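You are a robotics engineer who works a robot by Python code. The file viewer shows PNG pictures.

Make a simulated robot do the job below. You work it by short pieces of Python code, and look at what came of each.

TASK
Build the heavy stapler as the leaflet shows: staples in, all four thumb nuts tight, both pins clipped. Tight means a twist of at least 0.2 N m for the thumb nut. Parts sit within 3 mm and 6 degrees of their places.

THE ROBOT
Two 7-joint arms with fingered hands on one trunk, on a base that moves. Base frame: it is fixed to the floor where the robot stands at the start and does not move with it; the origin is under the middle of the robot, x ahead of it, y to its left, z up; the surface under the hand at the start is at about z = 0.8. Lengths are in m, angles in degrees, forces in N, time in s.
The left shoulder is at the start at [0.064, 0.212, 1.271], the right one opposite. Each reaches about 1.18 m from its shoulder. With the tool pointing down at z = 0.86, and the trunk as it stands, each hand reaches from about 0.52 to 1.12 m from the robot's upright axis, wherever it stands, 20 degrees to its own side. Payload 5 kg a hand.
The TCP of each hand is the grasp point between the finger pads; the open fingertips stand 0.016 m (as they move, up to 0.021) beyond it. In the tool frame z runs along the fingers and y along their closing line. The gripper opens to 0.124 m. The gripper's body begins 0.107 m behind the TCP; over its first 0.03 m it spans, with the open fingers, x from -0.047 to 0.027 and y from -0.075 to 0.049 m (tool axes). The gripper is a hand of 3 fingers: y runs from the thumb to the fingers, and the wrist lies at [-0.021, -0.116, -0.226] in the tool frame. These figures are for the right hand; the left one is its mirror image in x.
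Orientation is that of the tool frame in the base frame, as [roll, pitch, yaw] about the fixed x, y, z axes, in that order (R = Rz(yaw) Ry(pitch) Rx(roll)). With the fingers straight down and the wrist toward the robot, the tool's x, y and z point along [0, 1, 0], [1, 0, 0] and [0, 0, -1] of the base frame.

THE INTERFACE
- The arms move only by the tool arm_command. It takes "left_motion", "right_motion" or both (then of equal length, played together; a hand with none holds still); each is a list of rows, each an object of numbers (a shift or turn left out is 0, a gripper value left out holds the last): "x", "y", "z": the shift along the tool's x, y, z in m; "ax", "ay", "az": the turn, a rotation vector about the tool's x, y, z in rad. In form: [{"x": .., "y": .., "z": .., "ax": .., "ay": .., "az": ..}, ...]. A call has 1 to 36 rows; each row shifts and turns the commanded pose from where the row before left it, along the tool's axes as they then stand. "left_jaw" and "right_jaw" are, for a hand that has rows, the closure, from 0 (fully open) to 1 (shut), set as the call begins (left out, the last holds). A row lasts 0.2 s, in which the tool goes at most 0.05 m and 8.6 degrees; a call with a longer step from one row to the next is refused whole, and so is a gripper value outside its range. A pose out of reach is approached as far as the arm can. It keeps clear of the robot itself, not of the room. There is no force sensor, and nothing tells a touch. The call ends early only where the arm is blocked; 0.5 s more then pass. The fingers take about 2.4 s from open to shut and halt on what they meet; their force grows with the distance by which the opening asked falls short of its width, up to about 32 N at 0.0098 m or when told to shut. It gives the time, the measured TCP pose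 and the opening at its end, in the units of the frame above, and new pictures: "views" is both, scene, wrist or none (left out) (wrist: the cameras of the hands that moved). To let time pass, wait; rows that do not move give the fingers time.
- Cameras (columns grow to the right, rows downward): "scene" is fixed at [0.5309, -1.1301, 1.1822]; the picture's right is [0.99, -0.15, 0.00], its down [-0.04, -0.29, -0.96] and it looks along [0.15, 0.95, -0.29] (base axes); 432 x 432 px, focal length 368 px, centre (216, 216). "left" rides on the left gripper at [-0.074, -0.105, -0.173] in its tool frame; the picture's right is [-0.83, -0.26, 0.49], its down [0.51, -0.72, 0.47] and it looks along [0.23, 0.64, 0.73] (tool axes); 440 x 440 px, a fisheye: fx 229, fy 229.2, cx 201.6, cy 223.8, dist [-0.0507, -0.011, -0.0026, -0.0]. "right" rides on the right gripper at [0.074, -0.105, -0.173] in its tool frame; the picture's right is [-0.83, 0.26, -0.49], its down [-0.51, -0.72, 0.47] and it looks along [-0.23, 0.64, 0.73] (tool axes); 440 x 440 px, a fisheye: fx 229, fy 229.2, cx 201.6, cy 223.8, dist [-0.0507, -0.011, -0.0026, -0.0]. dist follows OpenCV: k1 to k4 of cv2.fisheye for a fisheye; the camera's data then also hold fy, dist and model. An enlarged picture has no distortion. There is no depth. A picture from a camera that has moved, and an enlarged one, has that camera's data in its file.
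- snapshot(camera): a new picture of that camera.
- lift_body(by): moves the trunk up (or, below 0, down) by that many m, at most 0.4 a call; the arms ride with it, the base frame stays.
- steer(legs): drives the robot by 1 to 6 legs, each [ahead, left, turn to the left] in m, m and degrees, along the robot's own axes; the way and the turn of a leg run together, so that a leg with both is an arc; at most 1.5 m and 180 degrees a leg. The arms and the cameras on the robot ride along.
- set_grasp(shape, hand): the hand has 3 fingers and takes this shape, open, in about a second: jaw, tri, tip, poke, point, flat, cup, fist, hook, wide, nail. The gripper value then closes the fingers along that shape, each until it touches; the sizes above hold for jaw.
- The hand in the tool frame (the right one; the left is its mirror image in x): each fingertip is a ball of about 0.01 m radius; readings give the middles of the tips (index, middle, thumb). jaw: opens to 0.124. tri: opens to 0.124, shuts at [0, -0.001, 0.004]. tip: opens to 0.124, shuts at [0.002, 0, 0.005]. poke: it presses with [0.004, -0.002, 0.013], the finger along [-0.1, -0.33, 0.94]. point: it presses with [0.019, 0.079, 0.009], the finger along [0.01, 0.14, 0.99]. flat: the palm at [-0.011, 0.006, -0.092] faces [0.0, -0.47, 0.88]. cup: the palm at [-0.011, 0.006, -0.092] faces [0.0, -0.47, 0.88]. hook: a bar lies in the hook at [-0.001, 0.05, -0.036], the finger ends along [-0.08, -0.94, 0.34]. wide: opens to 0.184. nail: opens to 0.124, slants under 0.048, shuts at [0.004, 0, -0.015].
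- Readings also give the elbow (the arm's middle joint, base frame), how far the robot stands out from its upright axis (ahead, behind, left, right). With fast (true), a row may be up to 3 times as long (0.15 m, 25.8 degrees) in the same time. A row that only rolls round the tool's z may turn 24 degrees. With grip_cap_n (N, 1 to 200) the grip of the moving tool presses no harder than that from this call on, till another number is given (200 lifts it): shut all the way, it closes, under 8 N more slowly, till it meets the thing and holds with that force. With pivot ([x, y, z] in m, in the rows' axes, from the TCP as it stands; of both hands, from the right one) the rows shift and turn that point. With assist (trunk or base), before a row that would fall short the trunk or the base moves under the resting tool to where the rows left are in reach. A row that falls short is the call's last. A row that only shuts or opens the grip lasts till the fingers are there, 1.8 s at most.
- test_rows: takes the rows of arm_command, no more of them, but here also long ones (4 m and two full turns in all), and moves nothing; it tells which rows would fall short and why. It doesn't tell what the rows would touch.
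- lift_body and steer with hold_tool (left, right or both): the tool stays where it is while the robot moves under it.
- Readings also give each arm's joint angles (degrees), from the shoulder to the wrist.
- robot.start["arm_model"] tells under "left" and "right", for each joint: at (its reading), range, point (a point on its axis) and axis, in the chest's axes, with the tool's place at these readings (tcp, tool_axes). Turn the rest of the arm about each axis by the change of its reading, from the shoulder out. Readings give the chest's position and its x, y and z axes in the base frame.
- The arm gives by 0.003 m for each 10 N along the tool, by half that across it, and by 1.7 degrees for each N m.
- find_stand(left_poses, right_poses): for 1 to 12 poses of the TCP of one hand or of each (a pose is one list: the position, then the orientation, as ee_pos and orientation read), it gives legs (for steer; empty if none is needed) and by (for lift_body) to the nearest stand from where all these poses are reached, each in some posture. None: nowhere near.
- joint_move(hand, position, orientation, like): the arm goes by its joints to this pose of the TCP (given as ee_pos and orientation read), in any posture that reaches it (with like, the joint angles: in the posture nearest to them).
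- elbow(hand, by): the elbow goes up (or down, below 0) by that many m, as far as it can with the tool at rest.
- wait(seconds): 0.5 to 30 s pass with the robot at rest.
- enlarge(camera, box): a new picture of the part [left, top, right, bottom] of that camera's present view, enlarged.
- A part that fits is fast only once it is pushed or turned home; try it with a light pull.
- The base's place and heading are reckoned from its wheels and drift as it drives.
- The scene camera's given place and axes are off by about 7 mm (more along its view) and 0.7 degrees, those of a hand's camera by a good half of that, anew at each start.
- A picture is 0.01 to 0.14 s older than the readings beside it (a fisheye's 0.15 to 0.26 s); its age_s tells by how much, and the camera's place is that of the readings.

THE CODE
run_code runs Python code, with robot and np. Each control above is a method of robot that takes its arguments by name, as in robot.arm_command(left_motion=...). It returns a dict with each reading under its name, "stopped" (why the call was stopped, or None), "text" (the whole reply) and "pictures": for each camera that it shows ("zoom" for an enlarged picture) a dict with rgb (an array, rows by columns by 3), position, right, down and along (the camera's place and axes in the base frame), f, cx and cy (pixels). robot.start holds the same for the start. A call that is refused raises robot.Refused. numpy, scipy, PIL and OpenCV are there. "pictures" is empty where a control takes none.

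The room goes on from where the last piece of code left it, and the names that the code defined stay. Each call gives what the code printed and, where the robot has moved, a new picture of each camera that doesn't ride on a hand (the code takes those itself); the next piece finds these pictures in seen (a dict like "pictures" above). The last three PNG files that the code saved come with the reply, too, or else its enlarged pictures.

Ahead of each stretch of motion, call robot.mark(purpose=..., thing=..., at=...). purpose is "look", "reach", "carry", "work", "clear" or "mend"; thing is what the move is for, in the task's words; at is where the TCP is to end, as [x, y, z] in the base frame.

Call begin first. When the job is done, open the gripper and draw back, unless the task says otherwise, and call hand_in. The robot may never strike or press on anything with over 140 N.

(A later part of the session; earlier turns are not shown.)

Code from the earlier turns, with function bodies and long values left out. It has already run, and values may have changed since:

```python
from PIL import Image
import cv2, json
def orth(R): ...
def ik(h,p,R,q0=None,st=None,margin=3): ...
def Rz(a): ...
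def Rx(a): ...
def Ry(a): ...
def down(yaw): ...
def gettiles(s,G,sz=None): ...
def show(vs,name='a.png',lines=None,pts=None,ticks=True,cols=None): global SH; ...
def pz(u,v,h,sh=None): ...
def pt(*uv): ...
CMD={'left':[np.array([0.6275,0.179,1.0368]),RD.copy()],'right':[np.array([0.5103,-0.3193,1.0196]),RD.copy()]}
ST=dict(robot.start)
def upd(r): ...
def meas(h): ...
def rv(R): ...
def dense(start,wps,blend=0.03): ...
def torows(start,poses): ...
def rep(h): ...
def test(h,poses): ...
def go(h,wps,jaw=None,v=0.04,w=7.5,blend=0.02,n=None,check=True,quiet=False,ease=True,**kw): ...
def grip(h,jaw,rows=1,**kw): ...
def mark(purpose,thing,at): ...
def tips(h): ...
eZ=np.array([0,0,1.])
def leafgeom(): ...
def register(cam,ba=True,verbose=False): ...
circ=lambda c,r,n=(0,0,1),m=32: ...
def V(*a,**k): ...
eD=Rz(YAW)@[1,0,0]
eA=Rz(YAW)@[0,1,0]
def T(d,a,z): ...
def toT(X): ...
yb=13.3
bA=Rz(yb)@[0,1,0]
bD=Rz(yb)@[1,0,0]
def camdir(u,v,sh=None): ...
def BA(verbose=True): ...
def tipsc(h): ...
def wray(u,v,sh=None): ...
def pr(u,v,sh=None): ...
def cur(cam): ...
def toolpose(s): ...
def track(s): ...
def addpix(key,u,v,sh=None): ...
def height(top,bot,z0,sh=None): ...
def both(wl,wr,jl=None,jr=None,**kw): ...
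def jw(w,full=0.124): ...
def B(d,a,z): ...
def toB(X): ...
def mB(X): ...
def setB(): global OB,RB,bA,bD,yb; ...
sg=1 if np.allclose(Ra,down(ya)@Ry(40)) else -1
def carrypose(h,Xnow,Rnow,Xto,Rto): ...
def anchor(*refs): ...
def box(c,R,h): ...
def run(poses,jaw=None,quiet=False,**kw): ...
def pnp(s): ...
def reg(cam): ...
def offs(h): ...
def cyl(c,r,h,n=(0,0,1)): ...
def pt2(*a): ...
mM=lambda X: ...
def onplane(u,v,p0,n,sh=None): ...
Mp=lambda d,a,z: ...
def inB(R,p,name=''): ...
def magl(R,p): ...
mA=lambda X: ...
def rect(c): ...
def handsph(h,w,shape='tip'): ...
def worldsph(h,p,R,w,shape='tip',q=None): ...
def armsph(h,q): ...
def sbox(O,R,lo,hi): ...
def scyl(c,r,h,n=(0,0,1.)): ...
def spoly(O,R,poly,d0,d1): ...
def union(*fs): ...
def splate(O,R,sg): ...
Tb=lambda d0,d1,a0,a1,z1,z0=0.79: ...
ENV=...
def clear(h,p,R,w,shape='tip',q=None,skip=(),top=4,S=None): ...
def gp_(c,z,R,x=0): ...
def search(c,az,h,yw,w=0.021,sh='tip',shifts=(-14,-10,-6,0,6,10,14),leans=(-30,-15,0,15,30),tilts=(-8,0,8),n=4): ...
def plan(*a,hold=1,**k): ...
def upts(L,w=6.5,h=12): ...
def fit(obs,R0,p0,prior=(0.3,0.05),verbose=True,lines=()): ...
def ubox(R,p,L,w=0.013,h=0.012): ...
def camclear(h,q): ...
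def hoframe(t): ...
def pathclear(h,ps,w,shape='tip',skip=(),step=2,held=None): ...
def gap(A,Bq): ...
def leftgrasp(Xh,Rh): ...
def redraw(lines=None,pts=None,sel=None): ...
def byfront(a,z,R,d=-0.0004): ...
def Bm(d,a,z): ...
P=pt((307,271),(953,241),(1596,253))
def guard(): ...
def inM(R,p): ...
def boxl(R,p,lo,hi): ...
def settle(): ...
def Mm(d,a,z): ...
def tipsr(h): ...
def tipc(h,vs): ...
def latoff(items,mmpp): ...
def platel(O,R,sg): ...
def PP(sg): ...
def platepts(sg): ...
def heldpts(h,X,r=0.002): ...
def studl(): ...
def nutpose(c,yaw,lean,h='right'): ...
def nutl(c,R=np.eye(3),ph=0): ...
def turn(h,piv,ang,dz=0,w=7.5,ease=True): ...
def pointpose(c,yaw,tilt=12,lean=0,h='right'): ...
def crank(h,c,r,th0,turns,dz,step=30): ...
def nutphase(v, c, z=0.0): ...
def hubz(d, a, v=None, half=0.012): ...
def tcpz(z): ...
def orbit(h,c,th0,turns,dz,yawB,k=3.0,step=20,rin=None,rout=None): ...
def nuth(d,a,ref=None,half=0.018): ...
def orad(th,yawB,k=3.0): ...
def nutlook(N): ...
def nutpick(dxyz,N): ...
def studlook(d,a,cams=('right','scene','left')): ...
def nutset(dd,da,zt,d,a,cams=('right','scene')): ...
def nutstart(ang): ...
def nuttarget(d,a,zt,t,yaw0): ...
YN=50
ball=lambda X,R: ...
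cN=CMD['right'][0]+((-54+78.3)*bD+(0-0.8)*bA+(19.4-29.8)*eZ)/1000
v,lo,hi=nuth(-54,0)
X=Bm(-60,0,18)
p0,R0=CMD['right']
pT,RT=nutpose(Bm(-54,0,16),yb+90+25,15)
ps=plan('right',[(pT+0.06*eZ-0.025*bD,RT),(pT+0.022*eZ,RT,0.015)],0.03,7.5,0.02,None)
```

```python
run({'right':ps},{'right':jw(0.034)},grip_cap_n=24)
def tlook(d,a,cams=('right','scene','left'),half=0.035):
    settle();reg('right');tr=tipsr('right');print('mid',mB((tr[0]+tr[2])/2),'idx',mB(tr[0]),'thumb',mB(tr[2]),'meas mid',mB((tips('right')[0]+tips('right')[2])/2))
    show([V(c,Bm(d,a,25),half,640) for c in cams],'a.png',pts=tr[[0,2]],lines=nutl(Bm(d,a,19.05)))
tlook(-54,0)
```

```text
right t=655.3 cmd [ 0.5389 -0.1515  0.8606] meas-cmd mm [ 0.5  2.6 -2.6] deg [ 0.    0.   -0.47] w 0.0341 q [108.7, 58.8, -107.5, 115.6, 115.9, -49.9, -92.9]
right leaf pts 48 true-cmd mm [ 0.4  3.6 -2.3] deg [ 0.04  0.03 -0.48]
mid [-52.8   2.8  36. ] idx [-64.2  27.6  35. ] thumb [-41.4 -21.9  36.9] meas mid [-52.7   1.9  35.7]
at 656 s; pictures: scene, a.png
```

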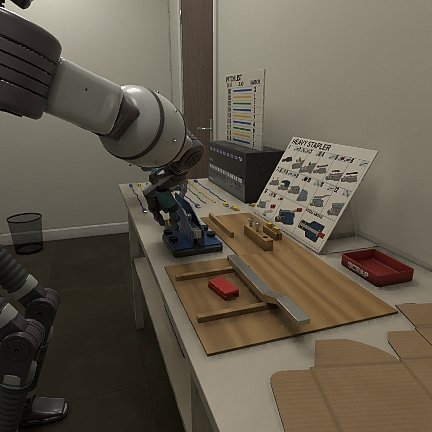

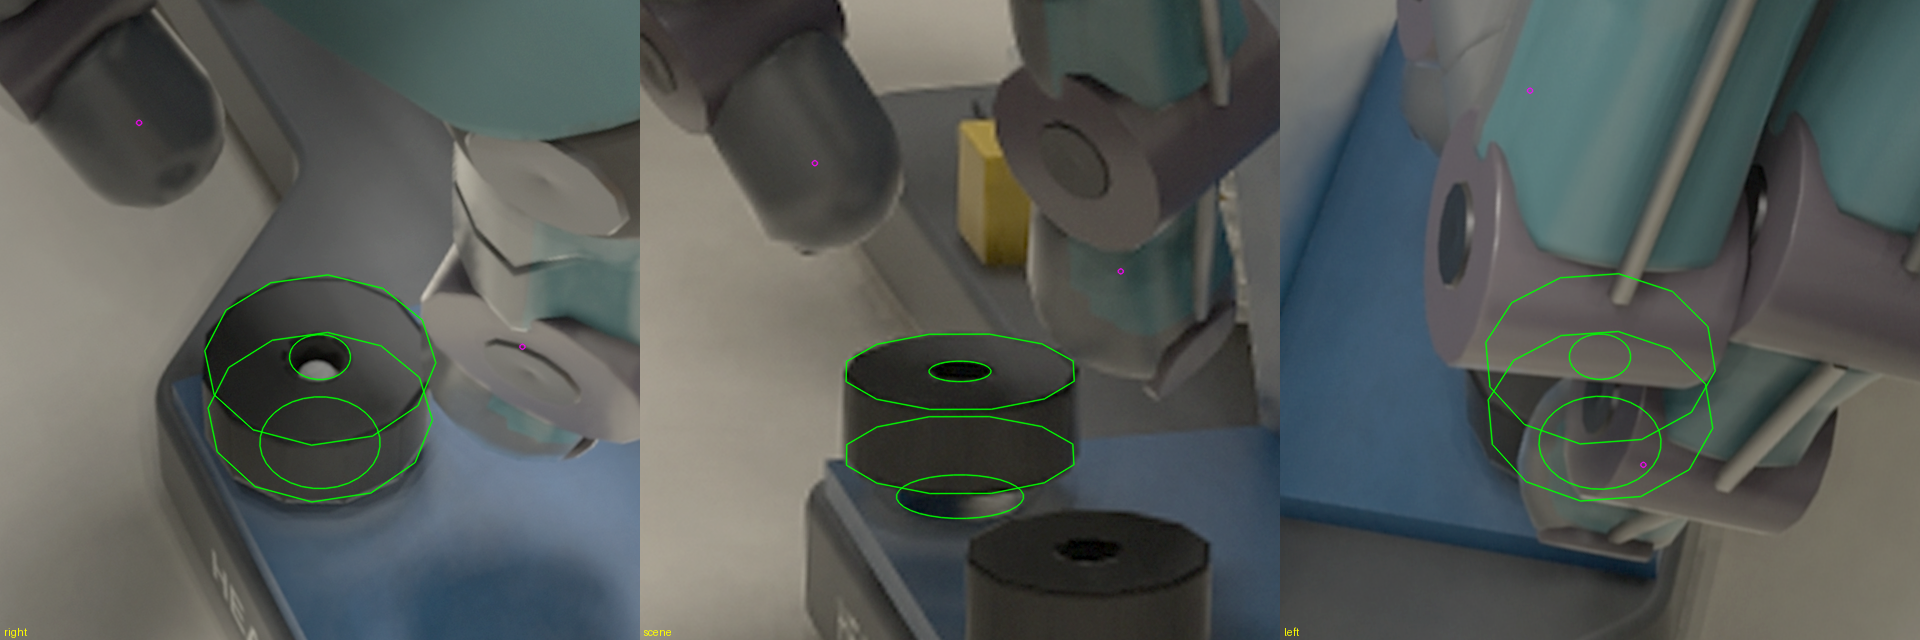

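```python
def nutrect(cam,d,a,z=19.05,S=16,H=17):
    v=V(cam,Bm(d,a,z),0.02,640,g=0.5)
    u=(np.arange(2*H*S)+.5)/S-H;U,W=np.meshgrid(u,u)
    X=Bm(d,a,z)+(U.reshape(-1,1)*bD-W.reshape(-1,1)*bA)/1000
    uv=(P(v,X)-.5).astype(np.float32).reshape(2*H*S,2*H*S,2)
    return cv2.remap(v['rgb'],uv[...,0],uv[...,1],cv2.INTER_CUBIC)
def rectshow(L,name='a.png',cols=4):
    n=len(L);rows=(n+cols-1)//cols;w=L[0].shape[0];I=Image.new('RGB',(w*min(n,cols),w*rows))
    for i,x in enumerate(L): I.paste(Image.fromarray(x),((i%cols)*w,(i//cols)*w))
    I.save(name)
def yawerr():
    p,R=meas('right');return np.degrees(rv(R@CMD['right'][1].T)).round(2)
RL=[nutrect('right',-54,0)]
def tdown(dd,da,dz):
    p=CMD['right'][0];p1=p+(dd*bD+da*bA)/1000-0.004*eZ;p2=np.r_[p1[:2],p[2]+dz/1000]
    go('right',[(p1,None,0.006),(p2,None,0.006)],blend=0.001,quiet=True)
def tstroke(d,a,ang,cap=24):
    grip('right',1,grip_cap_n=cap,quiet=True);f0=np.array(ST['right_fingertips'])*1000;e0=yawerr();w0=ST['right_gripper_width']
    tp=tipsc('right');piv=(tp[0]+tp[2])/2
    mark('work','thumb nut',CMD['right'][0])
    ps=turn('right',piv,ang,w=6);pathclear('right',ps,0.025,skip=('base','nutA','nutB','nutC','nutD'),step=1)
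    run({'right':ps},quiet=True);settle()
    f1=np.array(ST['right_fingertips'])*1000;print('closed',w0,f0[0],f0[2],e0,'\nturned',ST['right_gripper_width'],f1[0],f1[2],yawerr(),mB((tips('right')[0]+tips('right')[2])/2))
tdown(-1.2,-2.3,-20.0)
tstroke(-54,0,-50)
RL.append(nutrect('right',-54,0));RL.append(nutrect('left',-54,0))
rectshow(RL,'b.png')
show([V(c,Bm(-54,0,20),0.035,640) for c in('right','scene','left')],'a.png',lines=nutl(Bm(-54,0,19.05)))
```

```text
right 11 rows; ik err 0.0 end q [ 71.  65. -70. 129.  61. -46. -20.] cam 73 [('plateA', (5.4, 0)), ('cover', (17.8, 10)), ('mag', (21.2, 10)), ('table', (24.5, 2))]
closed 0.0221 [ 1.4 19.2  4.8] [ -1.2 -20.4   2.9] [ 0.15  0.12 -0.42] 
turned 0.0199 [ 2.2 17.1  4.1] [ -2.4 -20.7   2.5] [ 0.28 -0.06 -0.09] [-49.5  -2.3  18.4]
at 662 s; pictures: scene, b.png, a.png
```

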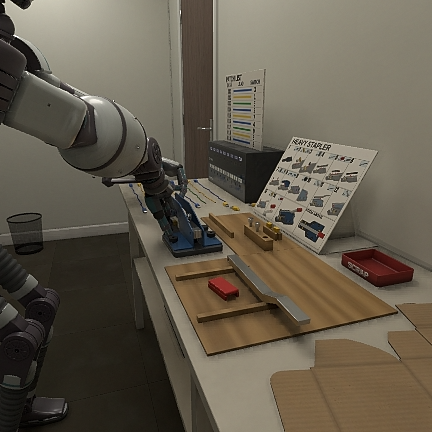

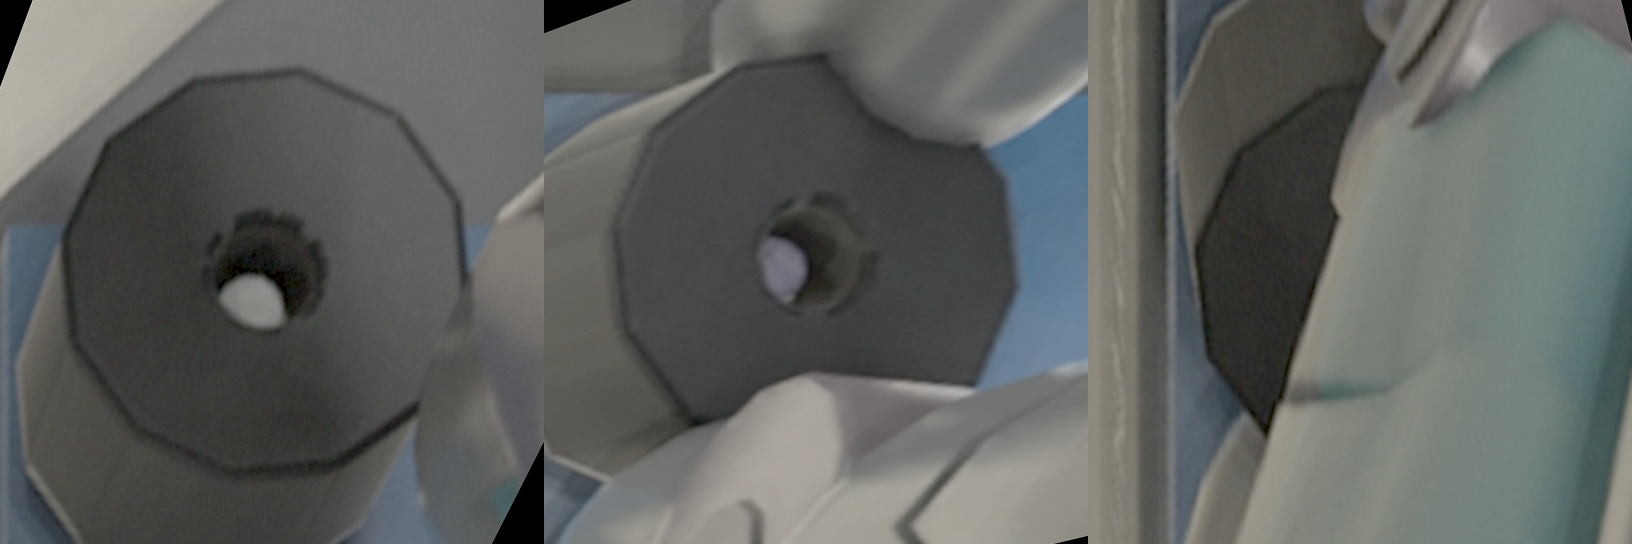

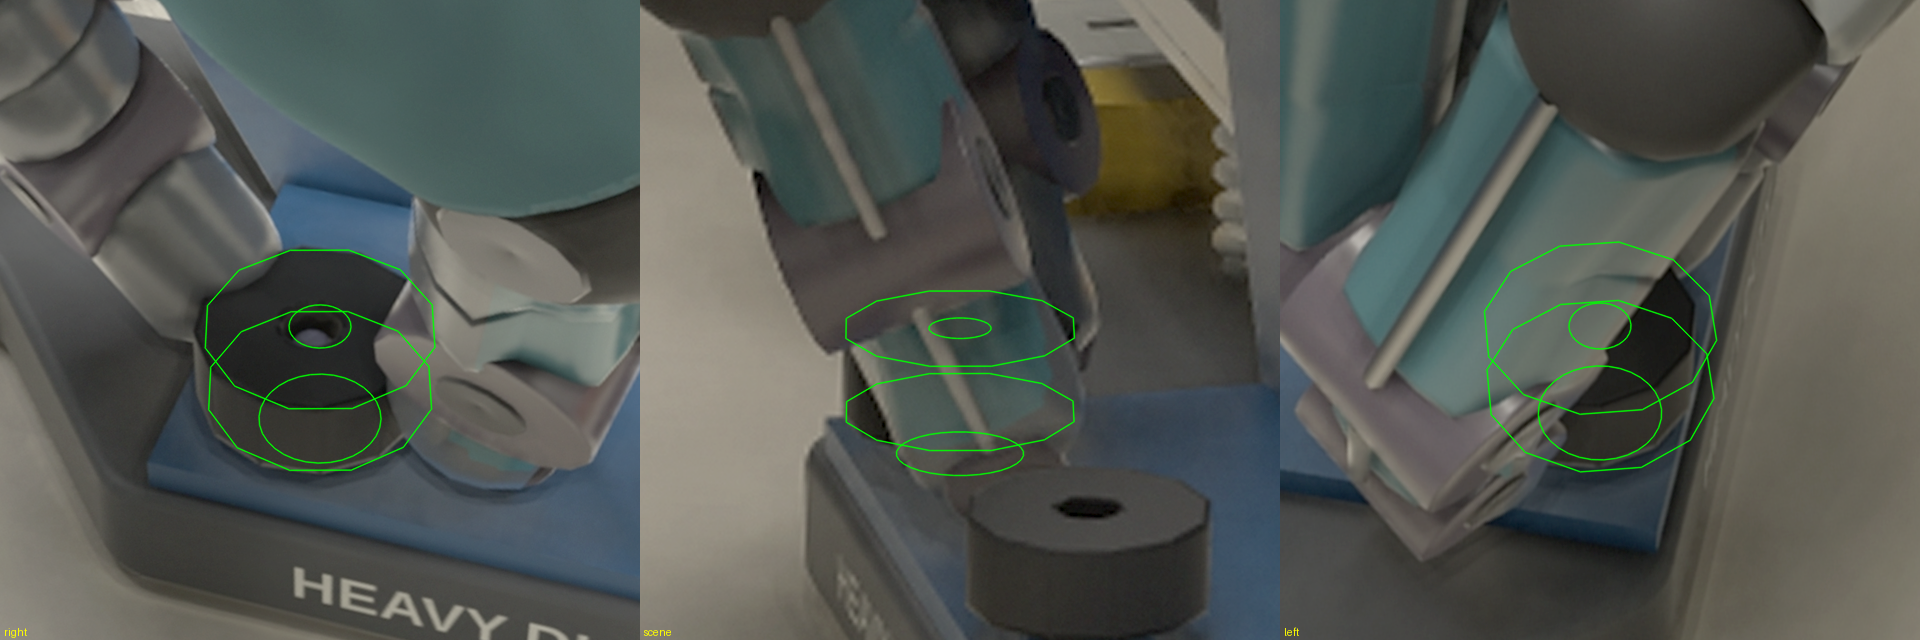

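```python
def yerr(n=6):
    L=[]
    for i in range(n):
        L.append(yawerr())
    return np.mean(L,0).round(2)
qa=np.array(ST['right_joint angles']);ea=yawerr();print(ST['right_fingertips'],ST['right_gripper_width'])
grip('right',jw(0.034),grip_cap_n=24,quiet=True);settle()
print(ea,yawerr(),(np.array(ST['right_joint angles'])-qa).round(2),ST['right_fingertips'])
tr=tips('right');print(mB(tr[0]),mB(tr[2]),mB((tr[0]+tr[2])/2))
RL.append(nutrect('right',-54,0));rectshow([RL[0],RL[1],RL[3]],'b.png')
show([V(c,Bm(-54,0,20),0.035,640) for c in('right','scene')],'a.png',lines=nutl(Bm(-54,0,19.05)),pts=tr[[0,2]])
print([nuth(d,a)[1:] for d,a in[(-54,-58),(54.2,0),(54.2,-58)]])
```

```text
[[0.0022, 0.0171, 0.0041], [-0.0125, -0.003, -0.0706], [-0.0024, -0.0207, 0.0025]] 0.0199
[ 0.28 -0.06 -0.09] [ 0.14  0.17 -0.14] [-0.2 -0.1  0.2  0.2 -0.5 -0.4  0.5] [[0.0015, 0.0265, 0.0054], [-0.0119, -0.0051, -0.0564], [0.0006, -0.0286, 0.003]]
[-41.   26.1  15.1] [-64.2 -23.9  17.5] [-52.6   1.1  16.3]
[(17.95, 20.1), (18.05, 20.0), (18.05, 20.05)]
at 664 s; pictures: scene, b.png, a.png
```

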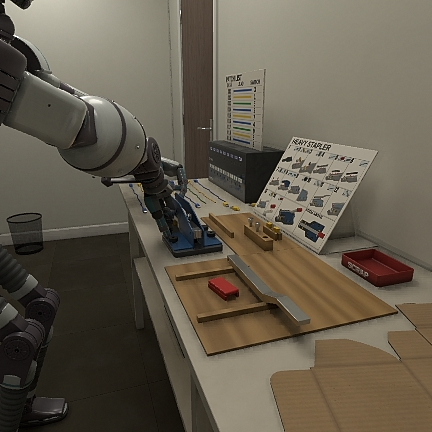

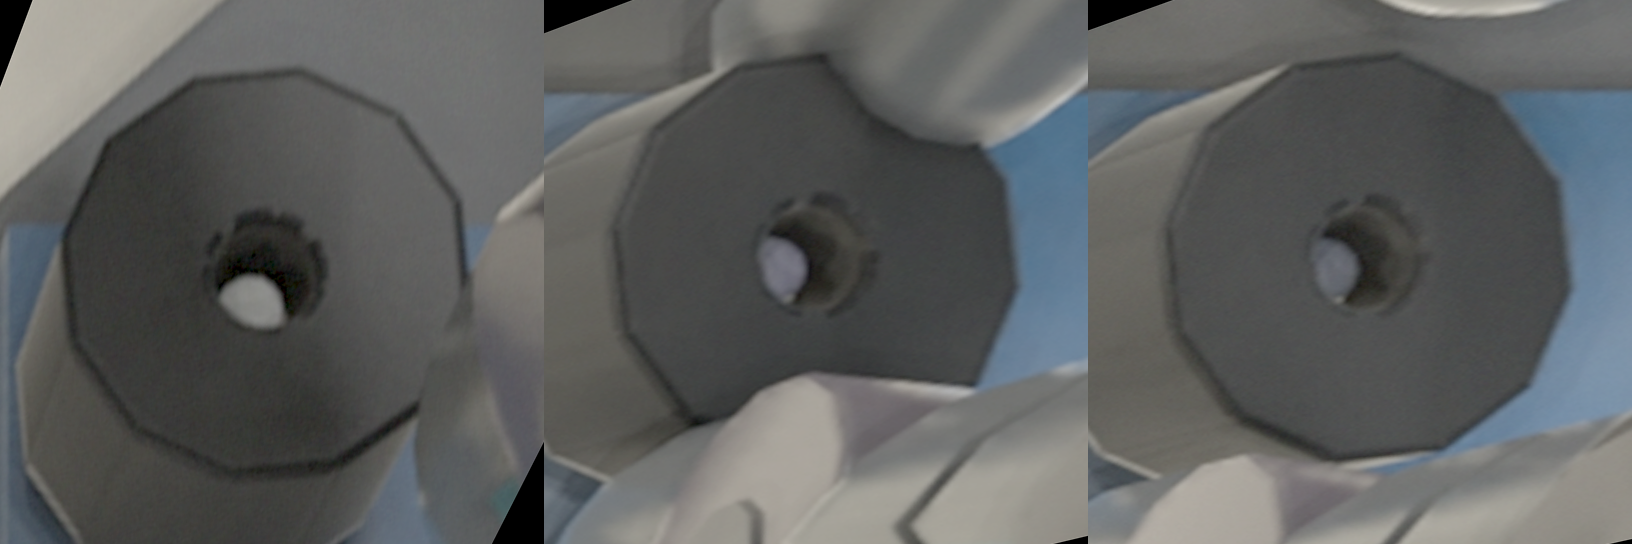

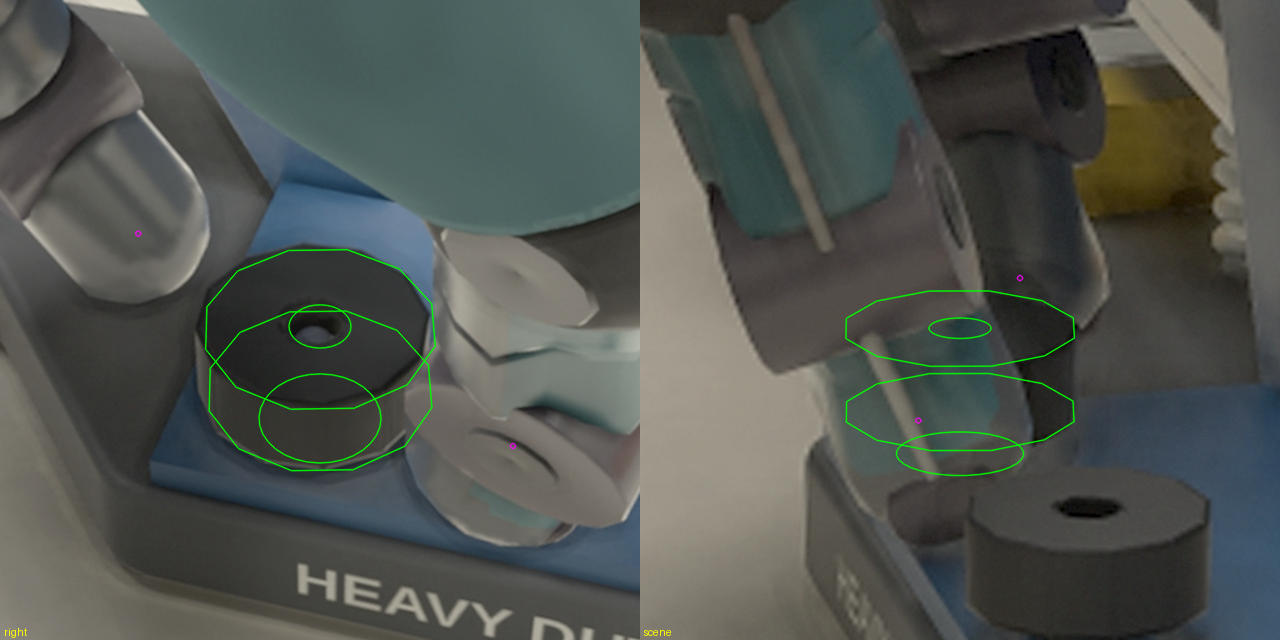

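```python
def tback(d,a,ang,corr=(0,0,0)):
    tp=tipsc('right');piv=(tp[0]+tp[2])/2
    ps=turn('right',piv,ang,w=8);n=len(ps);c=(corr[0]*bD+corr[1]*bA+corr[2]*eZ)/1000
    run({'right':[(p+c*(i+1)/n,R) for i,(p,R) in enumerate(ps)]},quiet=True)
tback(-54,0,30,(-0.7,-0.5,-0.3))
tstroke(-54,0,-22,cap=32)
RL.append(nutrect('right',-54,0));rectshow([RL[3],RL[4]],'b.png')
print(ST['right_joint angles'])
```

```text
right 6 rows; ik err 0.0 end q [ 79.  66. -79. 127.  71. -42. -32.] cam 70 [('plateA', (5.1, 0)), ('cover', (21.2, 5)), ('table', (24.2, 0))]
closed 0.0172 [ 2.6 16.   5.5] [ -0.8 -21.7   2.7] [ 0.4   0.02 -0.06] 
turned 0.0167 [ 2.6 16.   5.5] [ -1.5 -21.6   3.4] [0.4  0.17 0.34] [-52.1  -0.7  15.8]
[112.6, 62.8, -117.6, 126.2, 70.9, -27.4, -23.6]
at 670 s; pictures: scene, b.png
```

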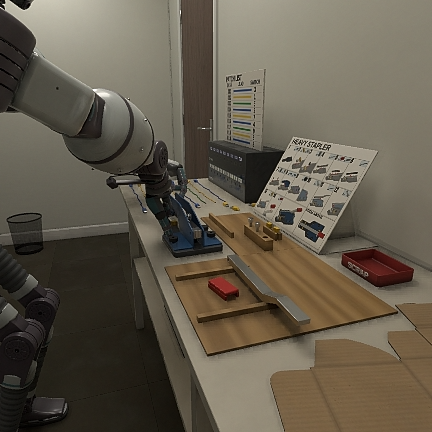

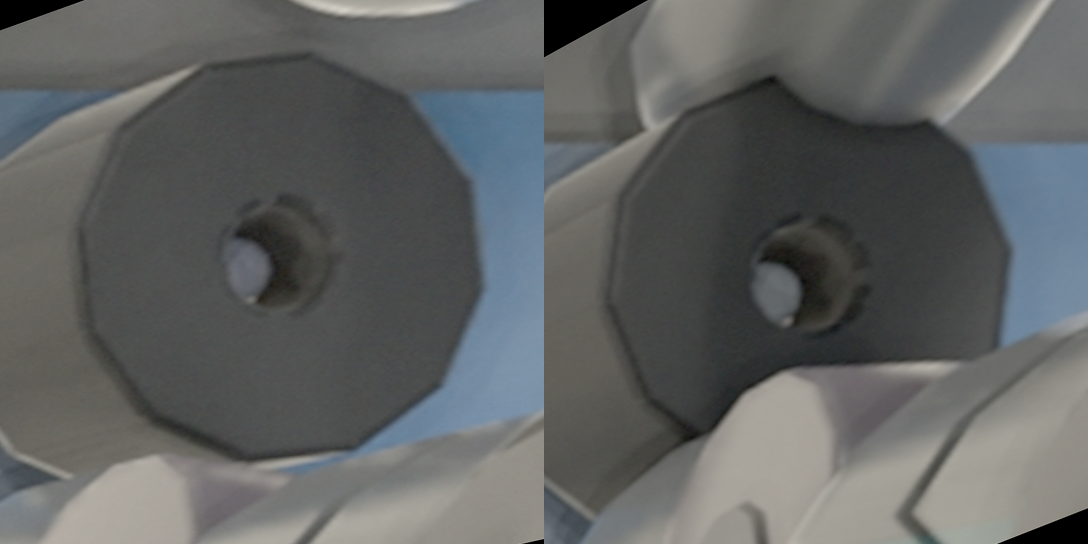

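```python
def tmore(d,a,ang):
    tp=tipsc('right');piv=(tp[0]+tp[2])/2
    ps=turn('right',piv,ang,w=5);pathclear('right',ps,0.025,skip=('base','nutA','nutB','nutC','nutD'),step=1)
    run({'right':ps},quiet=True);settle()
    f1=np.array(ST['right_fingertips'])*1000;print('turned',ST['right_gripper_width'],f1[0],f1[2],yawerr(),mB((tips('right')[0]+tips('right')[2])/2))
tmore(-54,0,-15)
RL.append(nutrect('right',-54,0));rectshow([RL[4],RL[5]],'b.png')
print(ST['right_joint angles'])
print([nuth(d,a)[1:] for d,a in[(-54,-58),(54.2,0),(54.2,-58)]])
show([V(c,Bm(-54,0,20),0.035,640) for c in('right','scene')]+[V('scene',Bm(54,-58,15),0.035,640)],'a.png',lines=nutl(Bm(-54,0,19.05))+nutl(Bm(-54,-58,19.05))+nutl(Bm(54.2,-58,19.05)))
```

```text
right 5 rows; ik err 0.0 end q [ 79.  66. -81. 131.  51. -44.  -4.] cam 81 [('plateA', (3.4, 4)), ('cover', (14.5, 4)), ('mag', (16.8, 4)), ('table', (24.2, 0))]
turned 0.0166 [ 2.4 16.   4.8] [ -1.5 -21.6   3.4] [ 0.33 -0.22  0.34] [-52.1  -2.   16.2]
[103.8, 64.3, -108.9, 130.1, 46.8, -34.9, 7.0]
[(17.9, 20.05), (18.05, 20.0), (18.05, 20.05)]
at 672 s; pictures: scene, b.png, a.png
```

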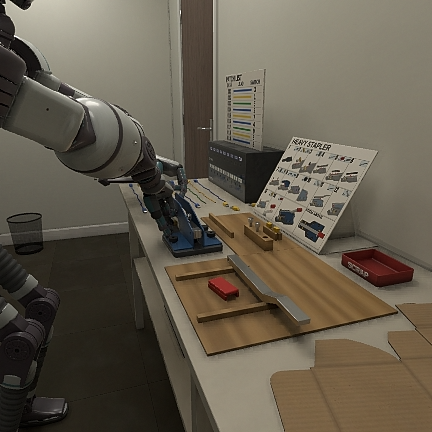

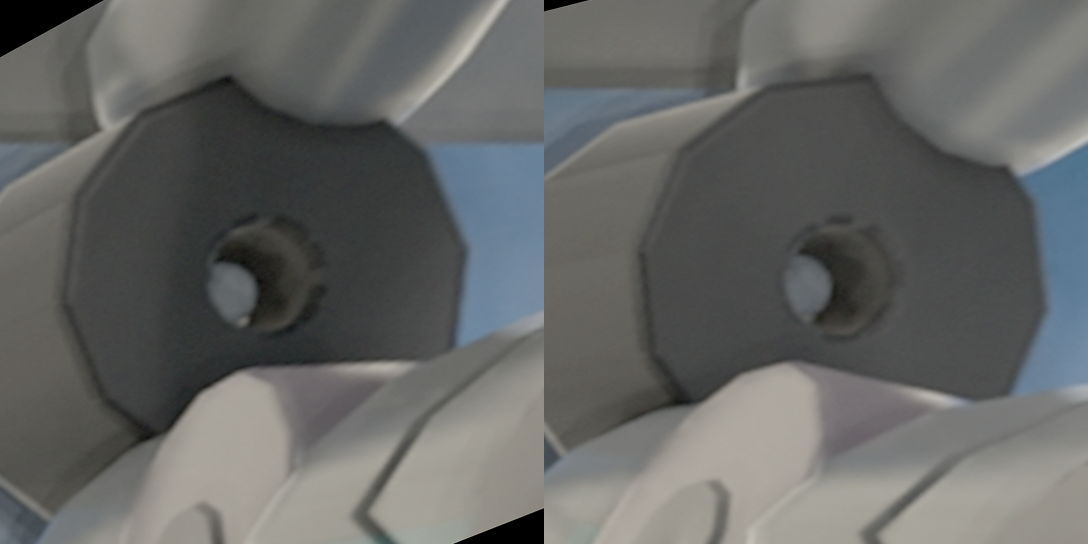

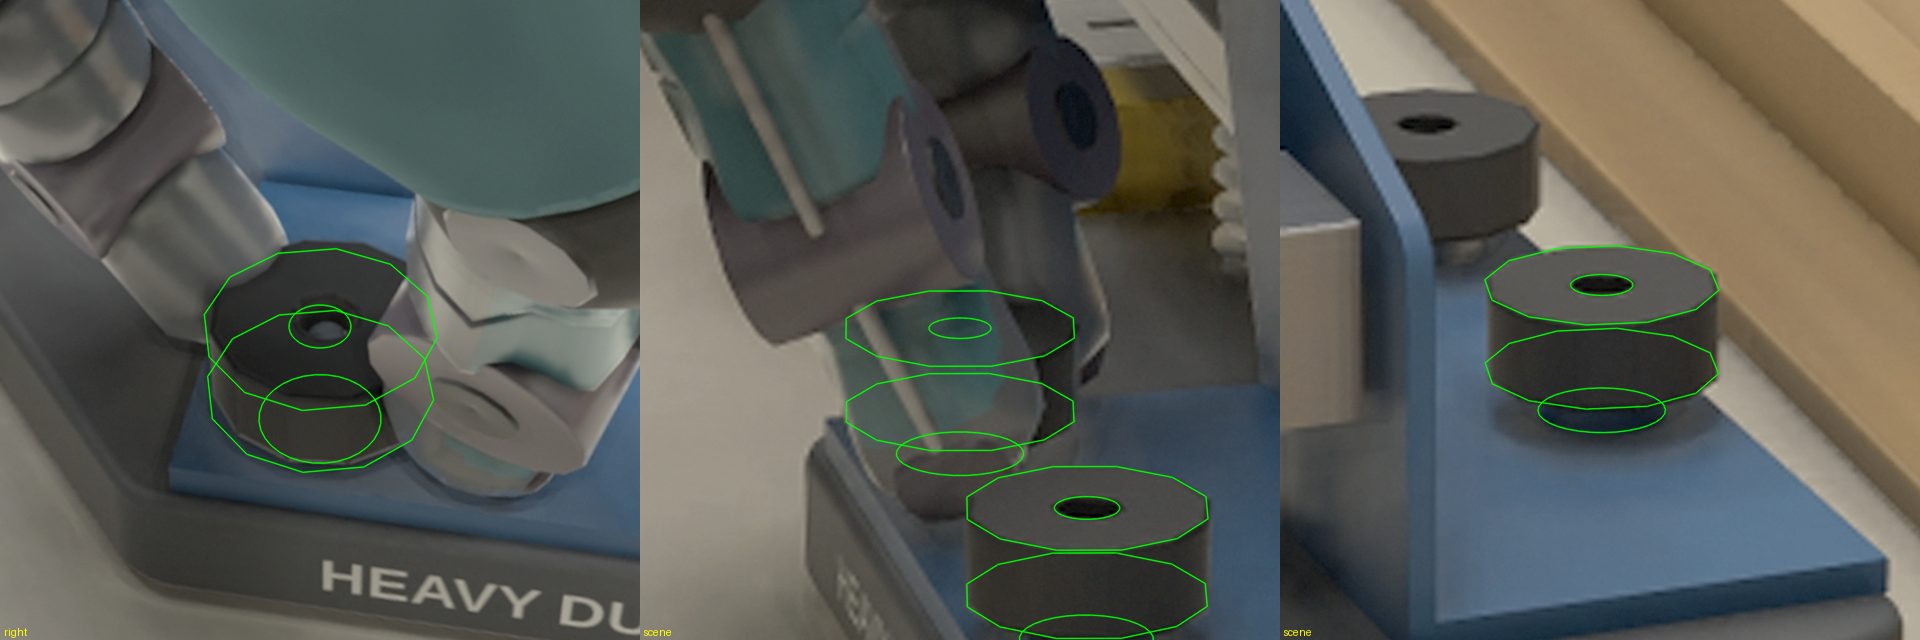

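```python
from scipy.optimize import minimize
def phase(im,S=16):
    g=cv2.GaussianBlur(cv2.cvtColor(im,cv2.COLOR_RGB2GRAY).astype(np.float32),(0,0),2.0)
    gx=cv2.Sobel(g,cv2.CV_32F,1,0)/8;gy=cv2.Sobel(g,cv2.CV_32F,0,1)/8;c0=im.shape[0]/2
    s=np.linspace(-0.8,0.8,7);k=np.arange(12)
    def sc(x):
        cx,cy,ph,r=x;t=np.radians(ph+15+30*k)[:,None];nx,ny=np.cos(t),-np.sin(t);L=r*np.tan(np.radians(15))*s[None]
        X=(c0+cx+r*nx-L*ny).astype(np.float32);Y=(c0+cy+r*ny+L*nx).astype(np.float32)
        e=cv2.remap(gx,X,Y,cv2.INTER_LINEAR)*nx+cv2.remap(gy,X,Y,cv2.INTER_LINEAR)*ny
        return -np.sum(np.sqrt(np.clip(e,0,3)+0.02))
    L=sorted(((sc((cx,cy,ph,r)),(cx,cy,ph,r)) for cx in range(-40,41,4) for cy in range(-40,41,4) for ph in range(0,30,5) for r in(199,)),key=lambda z:z[0])[:6]
    R=sorted((minimize(sc,x,method='Nelder-Mead',options=dict(initial_simplex=np.array(x)+np.r_[np.zeros((1,4)),np.diag([2,2,3,2.])])) for _,x in L),key=lambda r:r.fun)[0]
    return round(R.x[2]%30,1),R.x[[0,1,3]].round(),round(R.fun)
for i in (0,1,3,4,5): print(phase(RL[i]))
def tstroke(d,a,ang,cap=32,cam='right'):
    grip('right',1,grip_cap_n=cap,quiet=True);settle();i0=nutrect(cam,d,a);f0=np.array(ST['right_fingertips'])*1000;e0=yawerr();w0=ST['right_gripper_width']
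    tp=tipsc('right');piv=(tp[0]+tp[2])/2
    mark('work','thumb nut',CMD['right'][0])
    ps=turn('right',piv,ang,w=6);pathclear('right',ps,0.025,skip=('base','nutA','nutB','nutC','nutD'),step=1)
    run({'right':ps},quiet=True);settle();i1=nutrect(cam,d,a);RL.extend([i0,i1])
    f1=np.array(ST['right_fingertips'])*1000;print('closed',w0,f0[0],f0[2],e0,'\nturned',ST['right_gripper_width'],f1[0],f1[2],yawerr(),mB((tips('right')[0]+tips('right')[2])/2))
    a0,a1=phase(i0),phase(i1);print(a0,a1,'nut lags hand by (mod 30)',round((a1[0]-a0[0]-ang+5)%30-5,1))
    rectshow([i0,i1],'b.png')
def topen():
    e=yawerr();grip('right',jw(0.034),quiet=True);print('spring-back',e,yawerr(),ST['right_fingertips'][0],ST['right_fingertips'][2])
topen()
tback(-54,0,57,(0,0,0))
tstroke(-54,0,-50)
```

```text
(np.float64(20.0), array([ -4.,   1., 202.]), -129)
(np.float64(22.8), array([ -4., -17., 198.]), -110)
(np.float64(22.2), array([  8., -13., 201.]), -140)
(np.float64(5.3), array([ -9.,   4., 198.]), -110)
(np.float64(21.9), array([ 24.,   6., 199.]), -104)
spring-back [ 0.33 -0.22  0.34] [ 0.42 -0.25 -0.04] [0.0009, 0.0269, 0.0052] [-0.0006, -0.0284, 0.0042]
right 11 rows; ik err 0.0 end q [ 72.  65. -71. 129.  61. -46. -19.] cam 73 [('plateA', (5.0, 0)), ('cover', (17.2, 10)), ('mag', (20.7, 10)), ('table', (24.2, 2))]
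closed 0.0178 [ 1.6 17.9  5. ] [ -1.3 -19.7   2.8] [ 0.06 -0.08 -0.07] 
turned 0.014 [ 3.7 15.1  5.1] [ -7.2 -19.    2.6] [0.61 0.07 0.29] [-45.7  -2.2  16.7]
(np.float64(23.8), array([ -5.,  -1., 200.]), -102) (np.float64(16.9), array([  2.,  -1., 200.]), -106) nut lags hand by (mod 30) 13.1
at 681 s; pictures: scene, b.png
```

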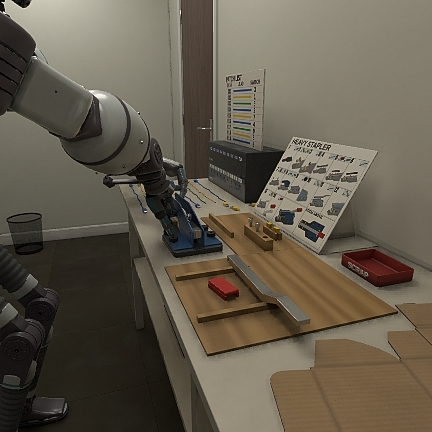

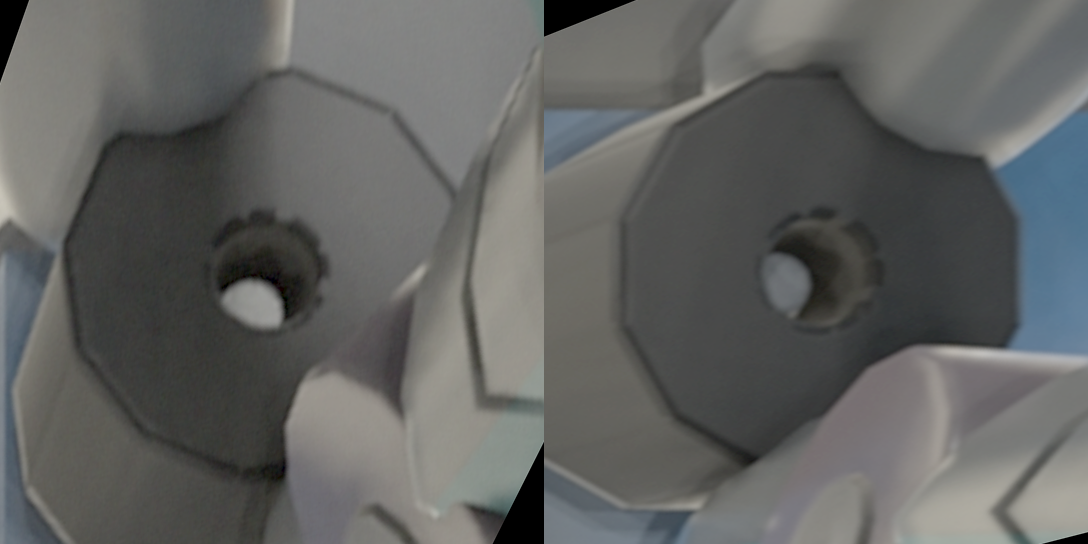

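```python
def camrot(A,Bp):
    # rotation of the hand camera between two fisheye pictures, from far features
    K=np.array([[229,0,201.6],[0,229.2,223.8],[0,0,1.]]);D=np.array([-0.0507,-0.011,-0.0026,0.])
    g0,g1=[cv2.cvtColor(x['rgb'],cv2.COLOR_RGB2GRAY) for x in(A,Bp)]
    p0=cv2.goodFeaturesToTrack(g0,300,0.01,6);p1,st,er=cv2.calcOpticalFlowPyrLK(g0,g1,p0,None,winSize=(15,15))
    ok=(st[:,0]==1)&(er[:,0]<8);p0=p0[ok];p1=p1[ok]
    def rays(p):
        u=cv2.fisheye.undistortPoints(p.astype(np.float64),K,D)[:,0];d=np.c_[u,np.ones(len(u))];return d/np.linalg.norm(d,axis=1)[:,None]
    d0,d1=rays(p0),rays(p1);Rc=np.array([A['right'],A['down'],A['along']]).T;o=np.array(A['position'])
    w0,w1=d0@Rc.T,d1@Rc.T
    rho=np.where(w0[:,2]<-0.05,-w0[:,2]/(o[2]-0.81),0.8);rho=np.maximum(rho,0.8)
    # drop features on the hand itself (they do not move with the scene)
    from scipy.optimize import least_squares
    def res(x):
        X=w0/rho[:,None]-x[3:];X=X-np.cross(x[:3],X);X/=np.linalg.norm(X,axis=1)[:,None];return (X-w1).ravel()*229
    r=least_squares(res,np.zeros(6),loss='cauchy',f_scale=0.15)
    return np.degrees(r.x[:3]).round(2),(r.x[3:]*1000).round(1),len(d0),np.median(np.abs(r.fun)).round(3)
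def topen():
    A=robot.snapshot(camera='right')['pictures']['right'];e=yawerr();grip('right',jw(0.034),quiet=True);settle()
    Bp=robot.snapshot(camera='right')['pictures']['right']
    print('spring-back',e,yawerr(),'cam',camrot(A,Bp),ST['right_fingertips'][0],ST['right_fingertips'][2]);return A,Bp
A_,B_=topen()
RL.append(nutrect('right',-54,0));print(phase(RL[-1]))
Image.fromarray(np.hstack([A_['rgb'],B_['rgb']])).save('a.png')
print([nuth(d,a)[1:] for d,a in[(-54,0),(-54,-58),(54.2,0),(54.2,-58)]])
```

```text
spring-back [0.61 0.07 0.29] [ 0.12  0.08 -0.04] cam (array([-0.23, -0.03, -0.15]), array([-2.8,  0.1,  0.2]), 281, np.float64(0.313)) [0.0024, 0.0261, 0.0055] [0.0, -0.0268, 0.0033]
(np.float64(14.3), array([ -9.,  15., 199.]), -140)
[(17.2, 20.05), (17.95, 20.1), (18.05, 20.0), (18.05, 20.05)]
at 683 s; pictures: scene, a.png
```

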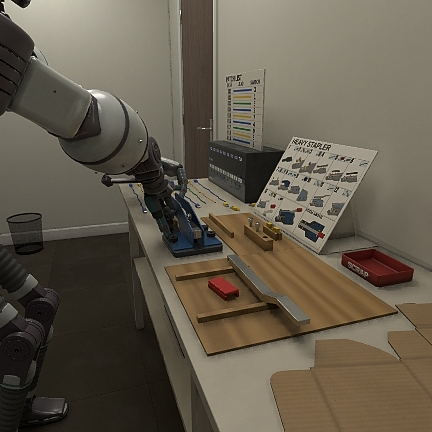

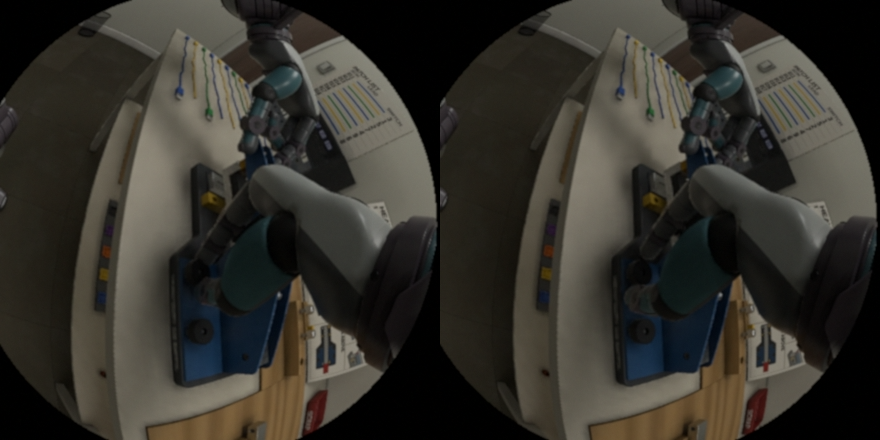

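```python
from scipy.optimize import least_squares
def camrot(A,Bp,dbg=False):
    K=np.array([[229,0,201.6],[0,229.2,223.8],[0,0,1.]]);D=np.array([-0.0507,-0.011,-0.0026,0.])
    g0,g1=[cv2.cvtColor(x['rgb'],cv2.COLOR_RGB2GRAY) for x in(A,Bp)]
    g1=np.clip(g1.astype(float)*g0.mean()/g1.mean(),0,255).astype(np.uint8)
    m=np.zeros_like(g0);cv2.circle(m,(202,224),205,255,-1)
    cv2.fillPoly(m,[np.array([(170,270),(200,205),(245,150),(310,155),(350,190),(440,205),(440,420),(370,380),(310,305),(230,330),(180,312)])],0)
    p0=cv2.goodFeaturesToTrack(g0,300,0.02,5,mask=m);p1,st,er=cv2.calcOpticalFlowPyrLK(g0,g1,p0,None,winSize=(13,13),maxLevel=1,criteria=(3,50,0.001))
    ok=(st[:,0]==1)&(er[:,0]<6);p0=p0[ok];p1=p1[ok]
    def rays(p):
        u=cv2.fisheye.undistortPoints(p.astype(np.float64),K,D)[:,0];d=np.c_[u,np.ones(len(u))];return d/np.linalg.norm(d,axis=1)[:,None]
    d0,d1=rays(p0),rays(p1);Rc=np.array([A['right'],A['down'],A['along']]).T;o=np.array(A['position'])
    w0,w1=d0@Rc.T,d1@Rc.T
    t=np.where(w0[:,2]<-0.02,(0.812-o[2])/np.minimum(w0[:,2],-0.02),9);X=o+w0*t[:,None]
    dT=X@eD;aT=X@eA;on=(dT>0.42)&(dT<0.88)&(aT<0.8)
    # depth is a free value for points off the table, held by a weak prior
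    rho0=np.where(on,1/t,1.2);sig=np.where(on,0.06/t,1.2);n=len(t)
    def res(x):
        Y=w0-x[3:6]*(rho0+sig*x[6:])[:,None];Y=Y-np.cross(x[:3],Y);Y/=np.linalg.norm(Y,axis=1)[:,None];return np.r_[(Y-w1).ravel()*229/0.1,x[6:]]
    r=least_squares(res,np.zeros(6+n),loss='cauchy',f_scale=1.5,x_scale=np.r_[[1e-3]*6,np.ones(n)])
    C=np.linalg.pinv(r.jac.T@r.jac)
    if dbg:
        im=cv2.resize(A['rgb'],None,fx=2,fy=2)
        for a,b,k in zip(p0[:,0],p1[:,0],on): cv2.line(im,tuple(int(v) for v in a*2),tuple(int(v) for v in a*2+(b-a)*16),(0,255,0) if k else (255,0,0),1)
        Image.fromarray(im).save('a.png')
    return np.degrees(r.x[:3]).round(2),(r.x[3:6]*1000).round(1),n,np.degrees(np.sqrt(np.diag(C)[:3])).round(3),np.median(np.abs(r.fun[:3*n])).round(2)
print(camrot(A_,B_,True))
print(robot.start['text'][:1500])
```

```text
(array([-0.48,  0.11, -0.39]), array([-4. ,  1.7,  2.3]), 233, array([0.007, 0.009, 0.011]), np.float64(0.34))
t: 0.0
left_ee_pos: [0.6272, 0.1791, 1.0366]
left_orientation: [-179.9, 0.0, 90.0]
left_gripper_width: 0.1238
left_shape: jaw
left_fingertips: [[-0.0089, 0.0707, 0.0036], [0.0165, 0.0722, 0.0051], [0.0002, -0.0717, 0.0015]]
left_joint angles: [60.9, 35.5, -25.3, 131.1, 33.7, -110.0, 43.3]
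left_elbow: [0.3274, 0.4778, 0.9698]
right_ee_pos: [0.5098, -0.3191, 1.0196]
right_orientation: [-179.9, 0.0, 90.0]
right_gripper_width: 0.1236
right_shape: jaw
right_fingertips: [[0.0088, 0.0713, 0.0044], [-0.0161, 0.0716, 0.0048], [-0.0004, -0.0726, 0.0017]]
right_joint angles: [31.9, 50.0, 5.4, 143.8, 46.5, -101.5, 36.5]
right_elbow: [0.1379, -0.5814, 0.9716]
trunk travel left (down, up): [-0.463, 0.101]
robot x, y, heading: [0.0013, -0.0018, -0.0]
stands out: [0.723, 0.26, 0.567, 0.677]
chest position: [0.0465, 0.0001, 1.2788]
chest axes: [[0.9108, 0.0, -0.4128], [0.0, 1.0, 0.0], [0.4128, 0.0, 0.9108]]
at 683 s; pictures: a.png
```

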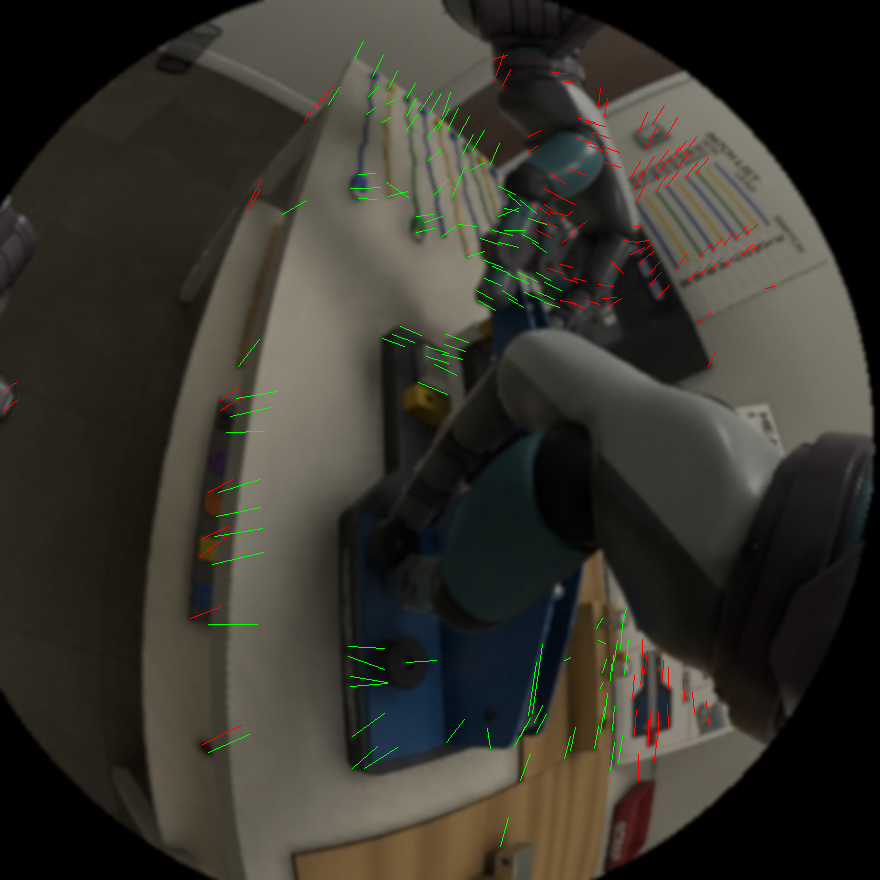

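```python
reg('right');tr=tipsr('right');print([mB(x) for x in tr],[mB(x) for x in tips('right')])
Xt=tr[2]
fl=[np.array([Bm(-68,a,4.2) for a in(-80,15)]),np.array([Bm(d,-30,4.2) for d in(-75,-45)])]
show([V('scene',Xt-0.005*eZ,0.025,640,g=0.6),V('right',Xt-0.005*eZ,0.025,640,g=0.6),V('left',Xt-0.005*eZ,0.03,640,g=0.6)],'a.png',pts=tr[[0,2]],lines=fl)
```

```text
right leaf pts 13 true-cmd mm [ 2.4  3.9 -1.5] deg [ 0.2   0.19 -0.01]
[array([-40.8,  24.9,  14.7]), array([-54.7,  -3.6,  78.7]), array([-61.6, -23.8,  17.3])] [array([-41.4,  25.5,  16.1]), array([-55.4,  -2.9,  80.1]), array([-62.2, -23.2,  18.7])]
at 683 s; pictures: a.png
```

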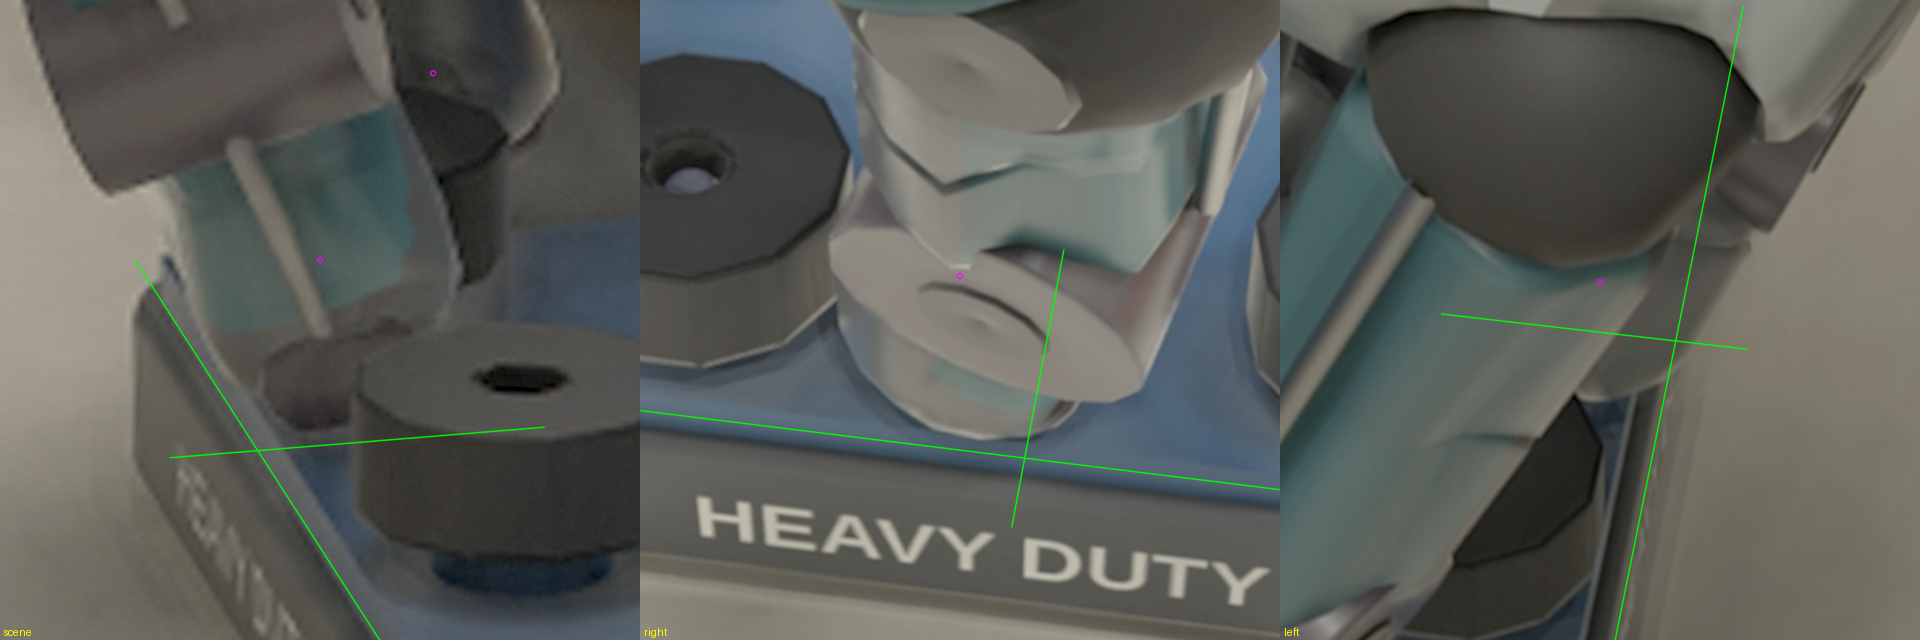

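```python
def nutintool(d,a):
    p,R=meas('right');return ((Bm(d,a,16)-p)@R*1000).round(1)
def tread(d,a,tag=''):
    settle();im=nutrect('right',d,a);RL.append(im);f=np.array(ST['right_fingertips'])*1000;p,R=meas('right');ph=phase(im)
    t=(np.degrees(np.arctan2(CMD['right'][1][1,1],CMD['right'][1][0,1]))-yb-90)
    print(tag,'t %.0f'%t,'phase',ph[0],ph[1][:2],'idx',f[0],'th',f[2],'rot',yawerr(),'shift(tool)',((p-CMD['right'][0])@R*1000).round(1),'nut(tool)',nutintool(d,a))
tback(-54,0,40,(-2.8,0,0.5))
tread(-54,0,'open')
grip('right',1,grip_cap_n=32,quiet=True);tread(-54,0,'shut')
piv=CMD['right'][0]+CMD['right'][1]@(nutintool(-54,0)*[1,1,1]/1000)
mark('work','thumb nut',CMD['right'][0])
for i in range(3):
    run({'right':turn('right',piv,-6,w=3,ease=False)},quiet=True);tread(-54,0)
rectshow(RL[-5:],'b.png',cols=5)
```

```text
open t 15 phase 13.4 [-3.  1.] idx [ 2.4 26.1  5.5] th [  0.4 -27.6   5.1] rot [ 0.05 -0.09 -0.17] shift(tool) [-4.8  3.1  2. ] nut(tool) [ 2.8 -1.6  5.3]
shut t 15 phase 14.8 [-3.  2.] idx [ 3.1 17.6  5.9] th [ -0.9 -20.7   2.5] rot [ 0.09  0.04 -0.14] shift(tool) [-3.   2.5  3.3] nut(tool) [ 1.  -0.9  4. ]
 t 9 phase 18.3 [10.  7.] idx [ 3.1 15.6  4.7] th [ -2.6 -21.1   3.4] rot [0.18 0.07 0.18] shift(tool) [-2.1  2.8  3.1] nut(tool) [ 0.4 -0.9  4.1]
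 t 3 phase 14.3 [-11.  10.] idx [ 2.2 15.6  5.4] th [ -3.2 -21.6   3.2] rot [0.25 0.18 0.31] shift(tool) [-1.4  3.2  3.3] nut(tool) [-0.  -1.1  3.9]
 t -3 phase 3.4 [12.  8.] idx [ 2.2 15.6  5.4] th [ -1.9 -21.1   3.7] rot [ 0.22 -0.16  0.58] shift(tool) [-1.4  3.9  3.2] nut(tool) [ 0.3 -1.4  3.9]
at 692 s; pictures: scene
```

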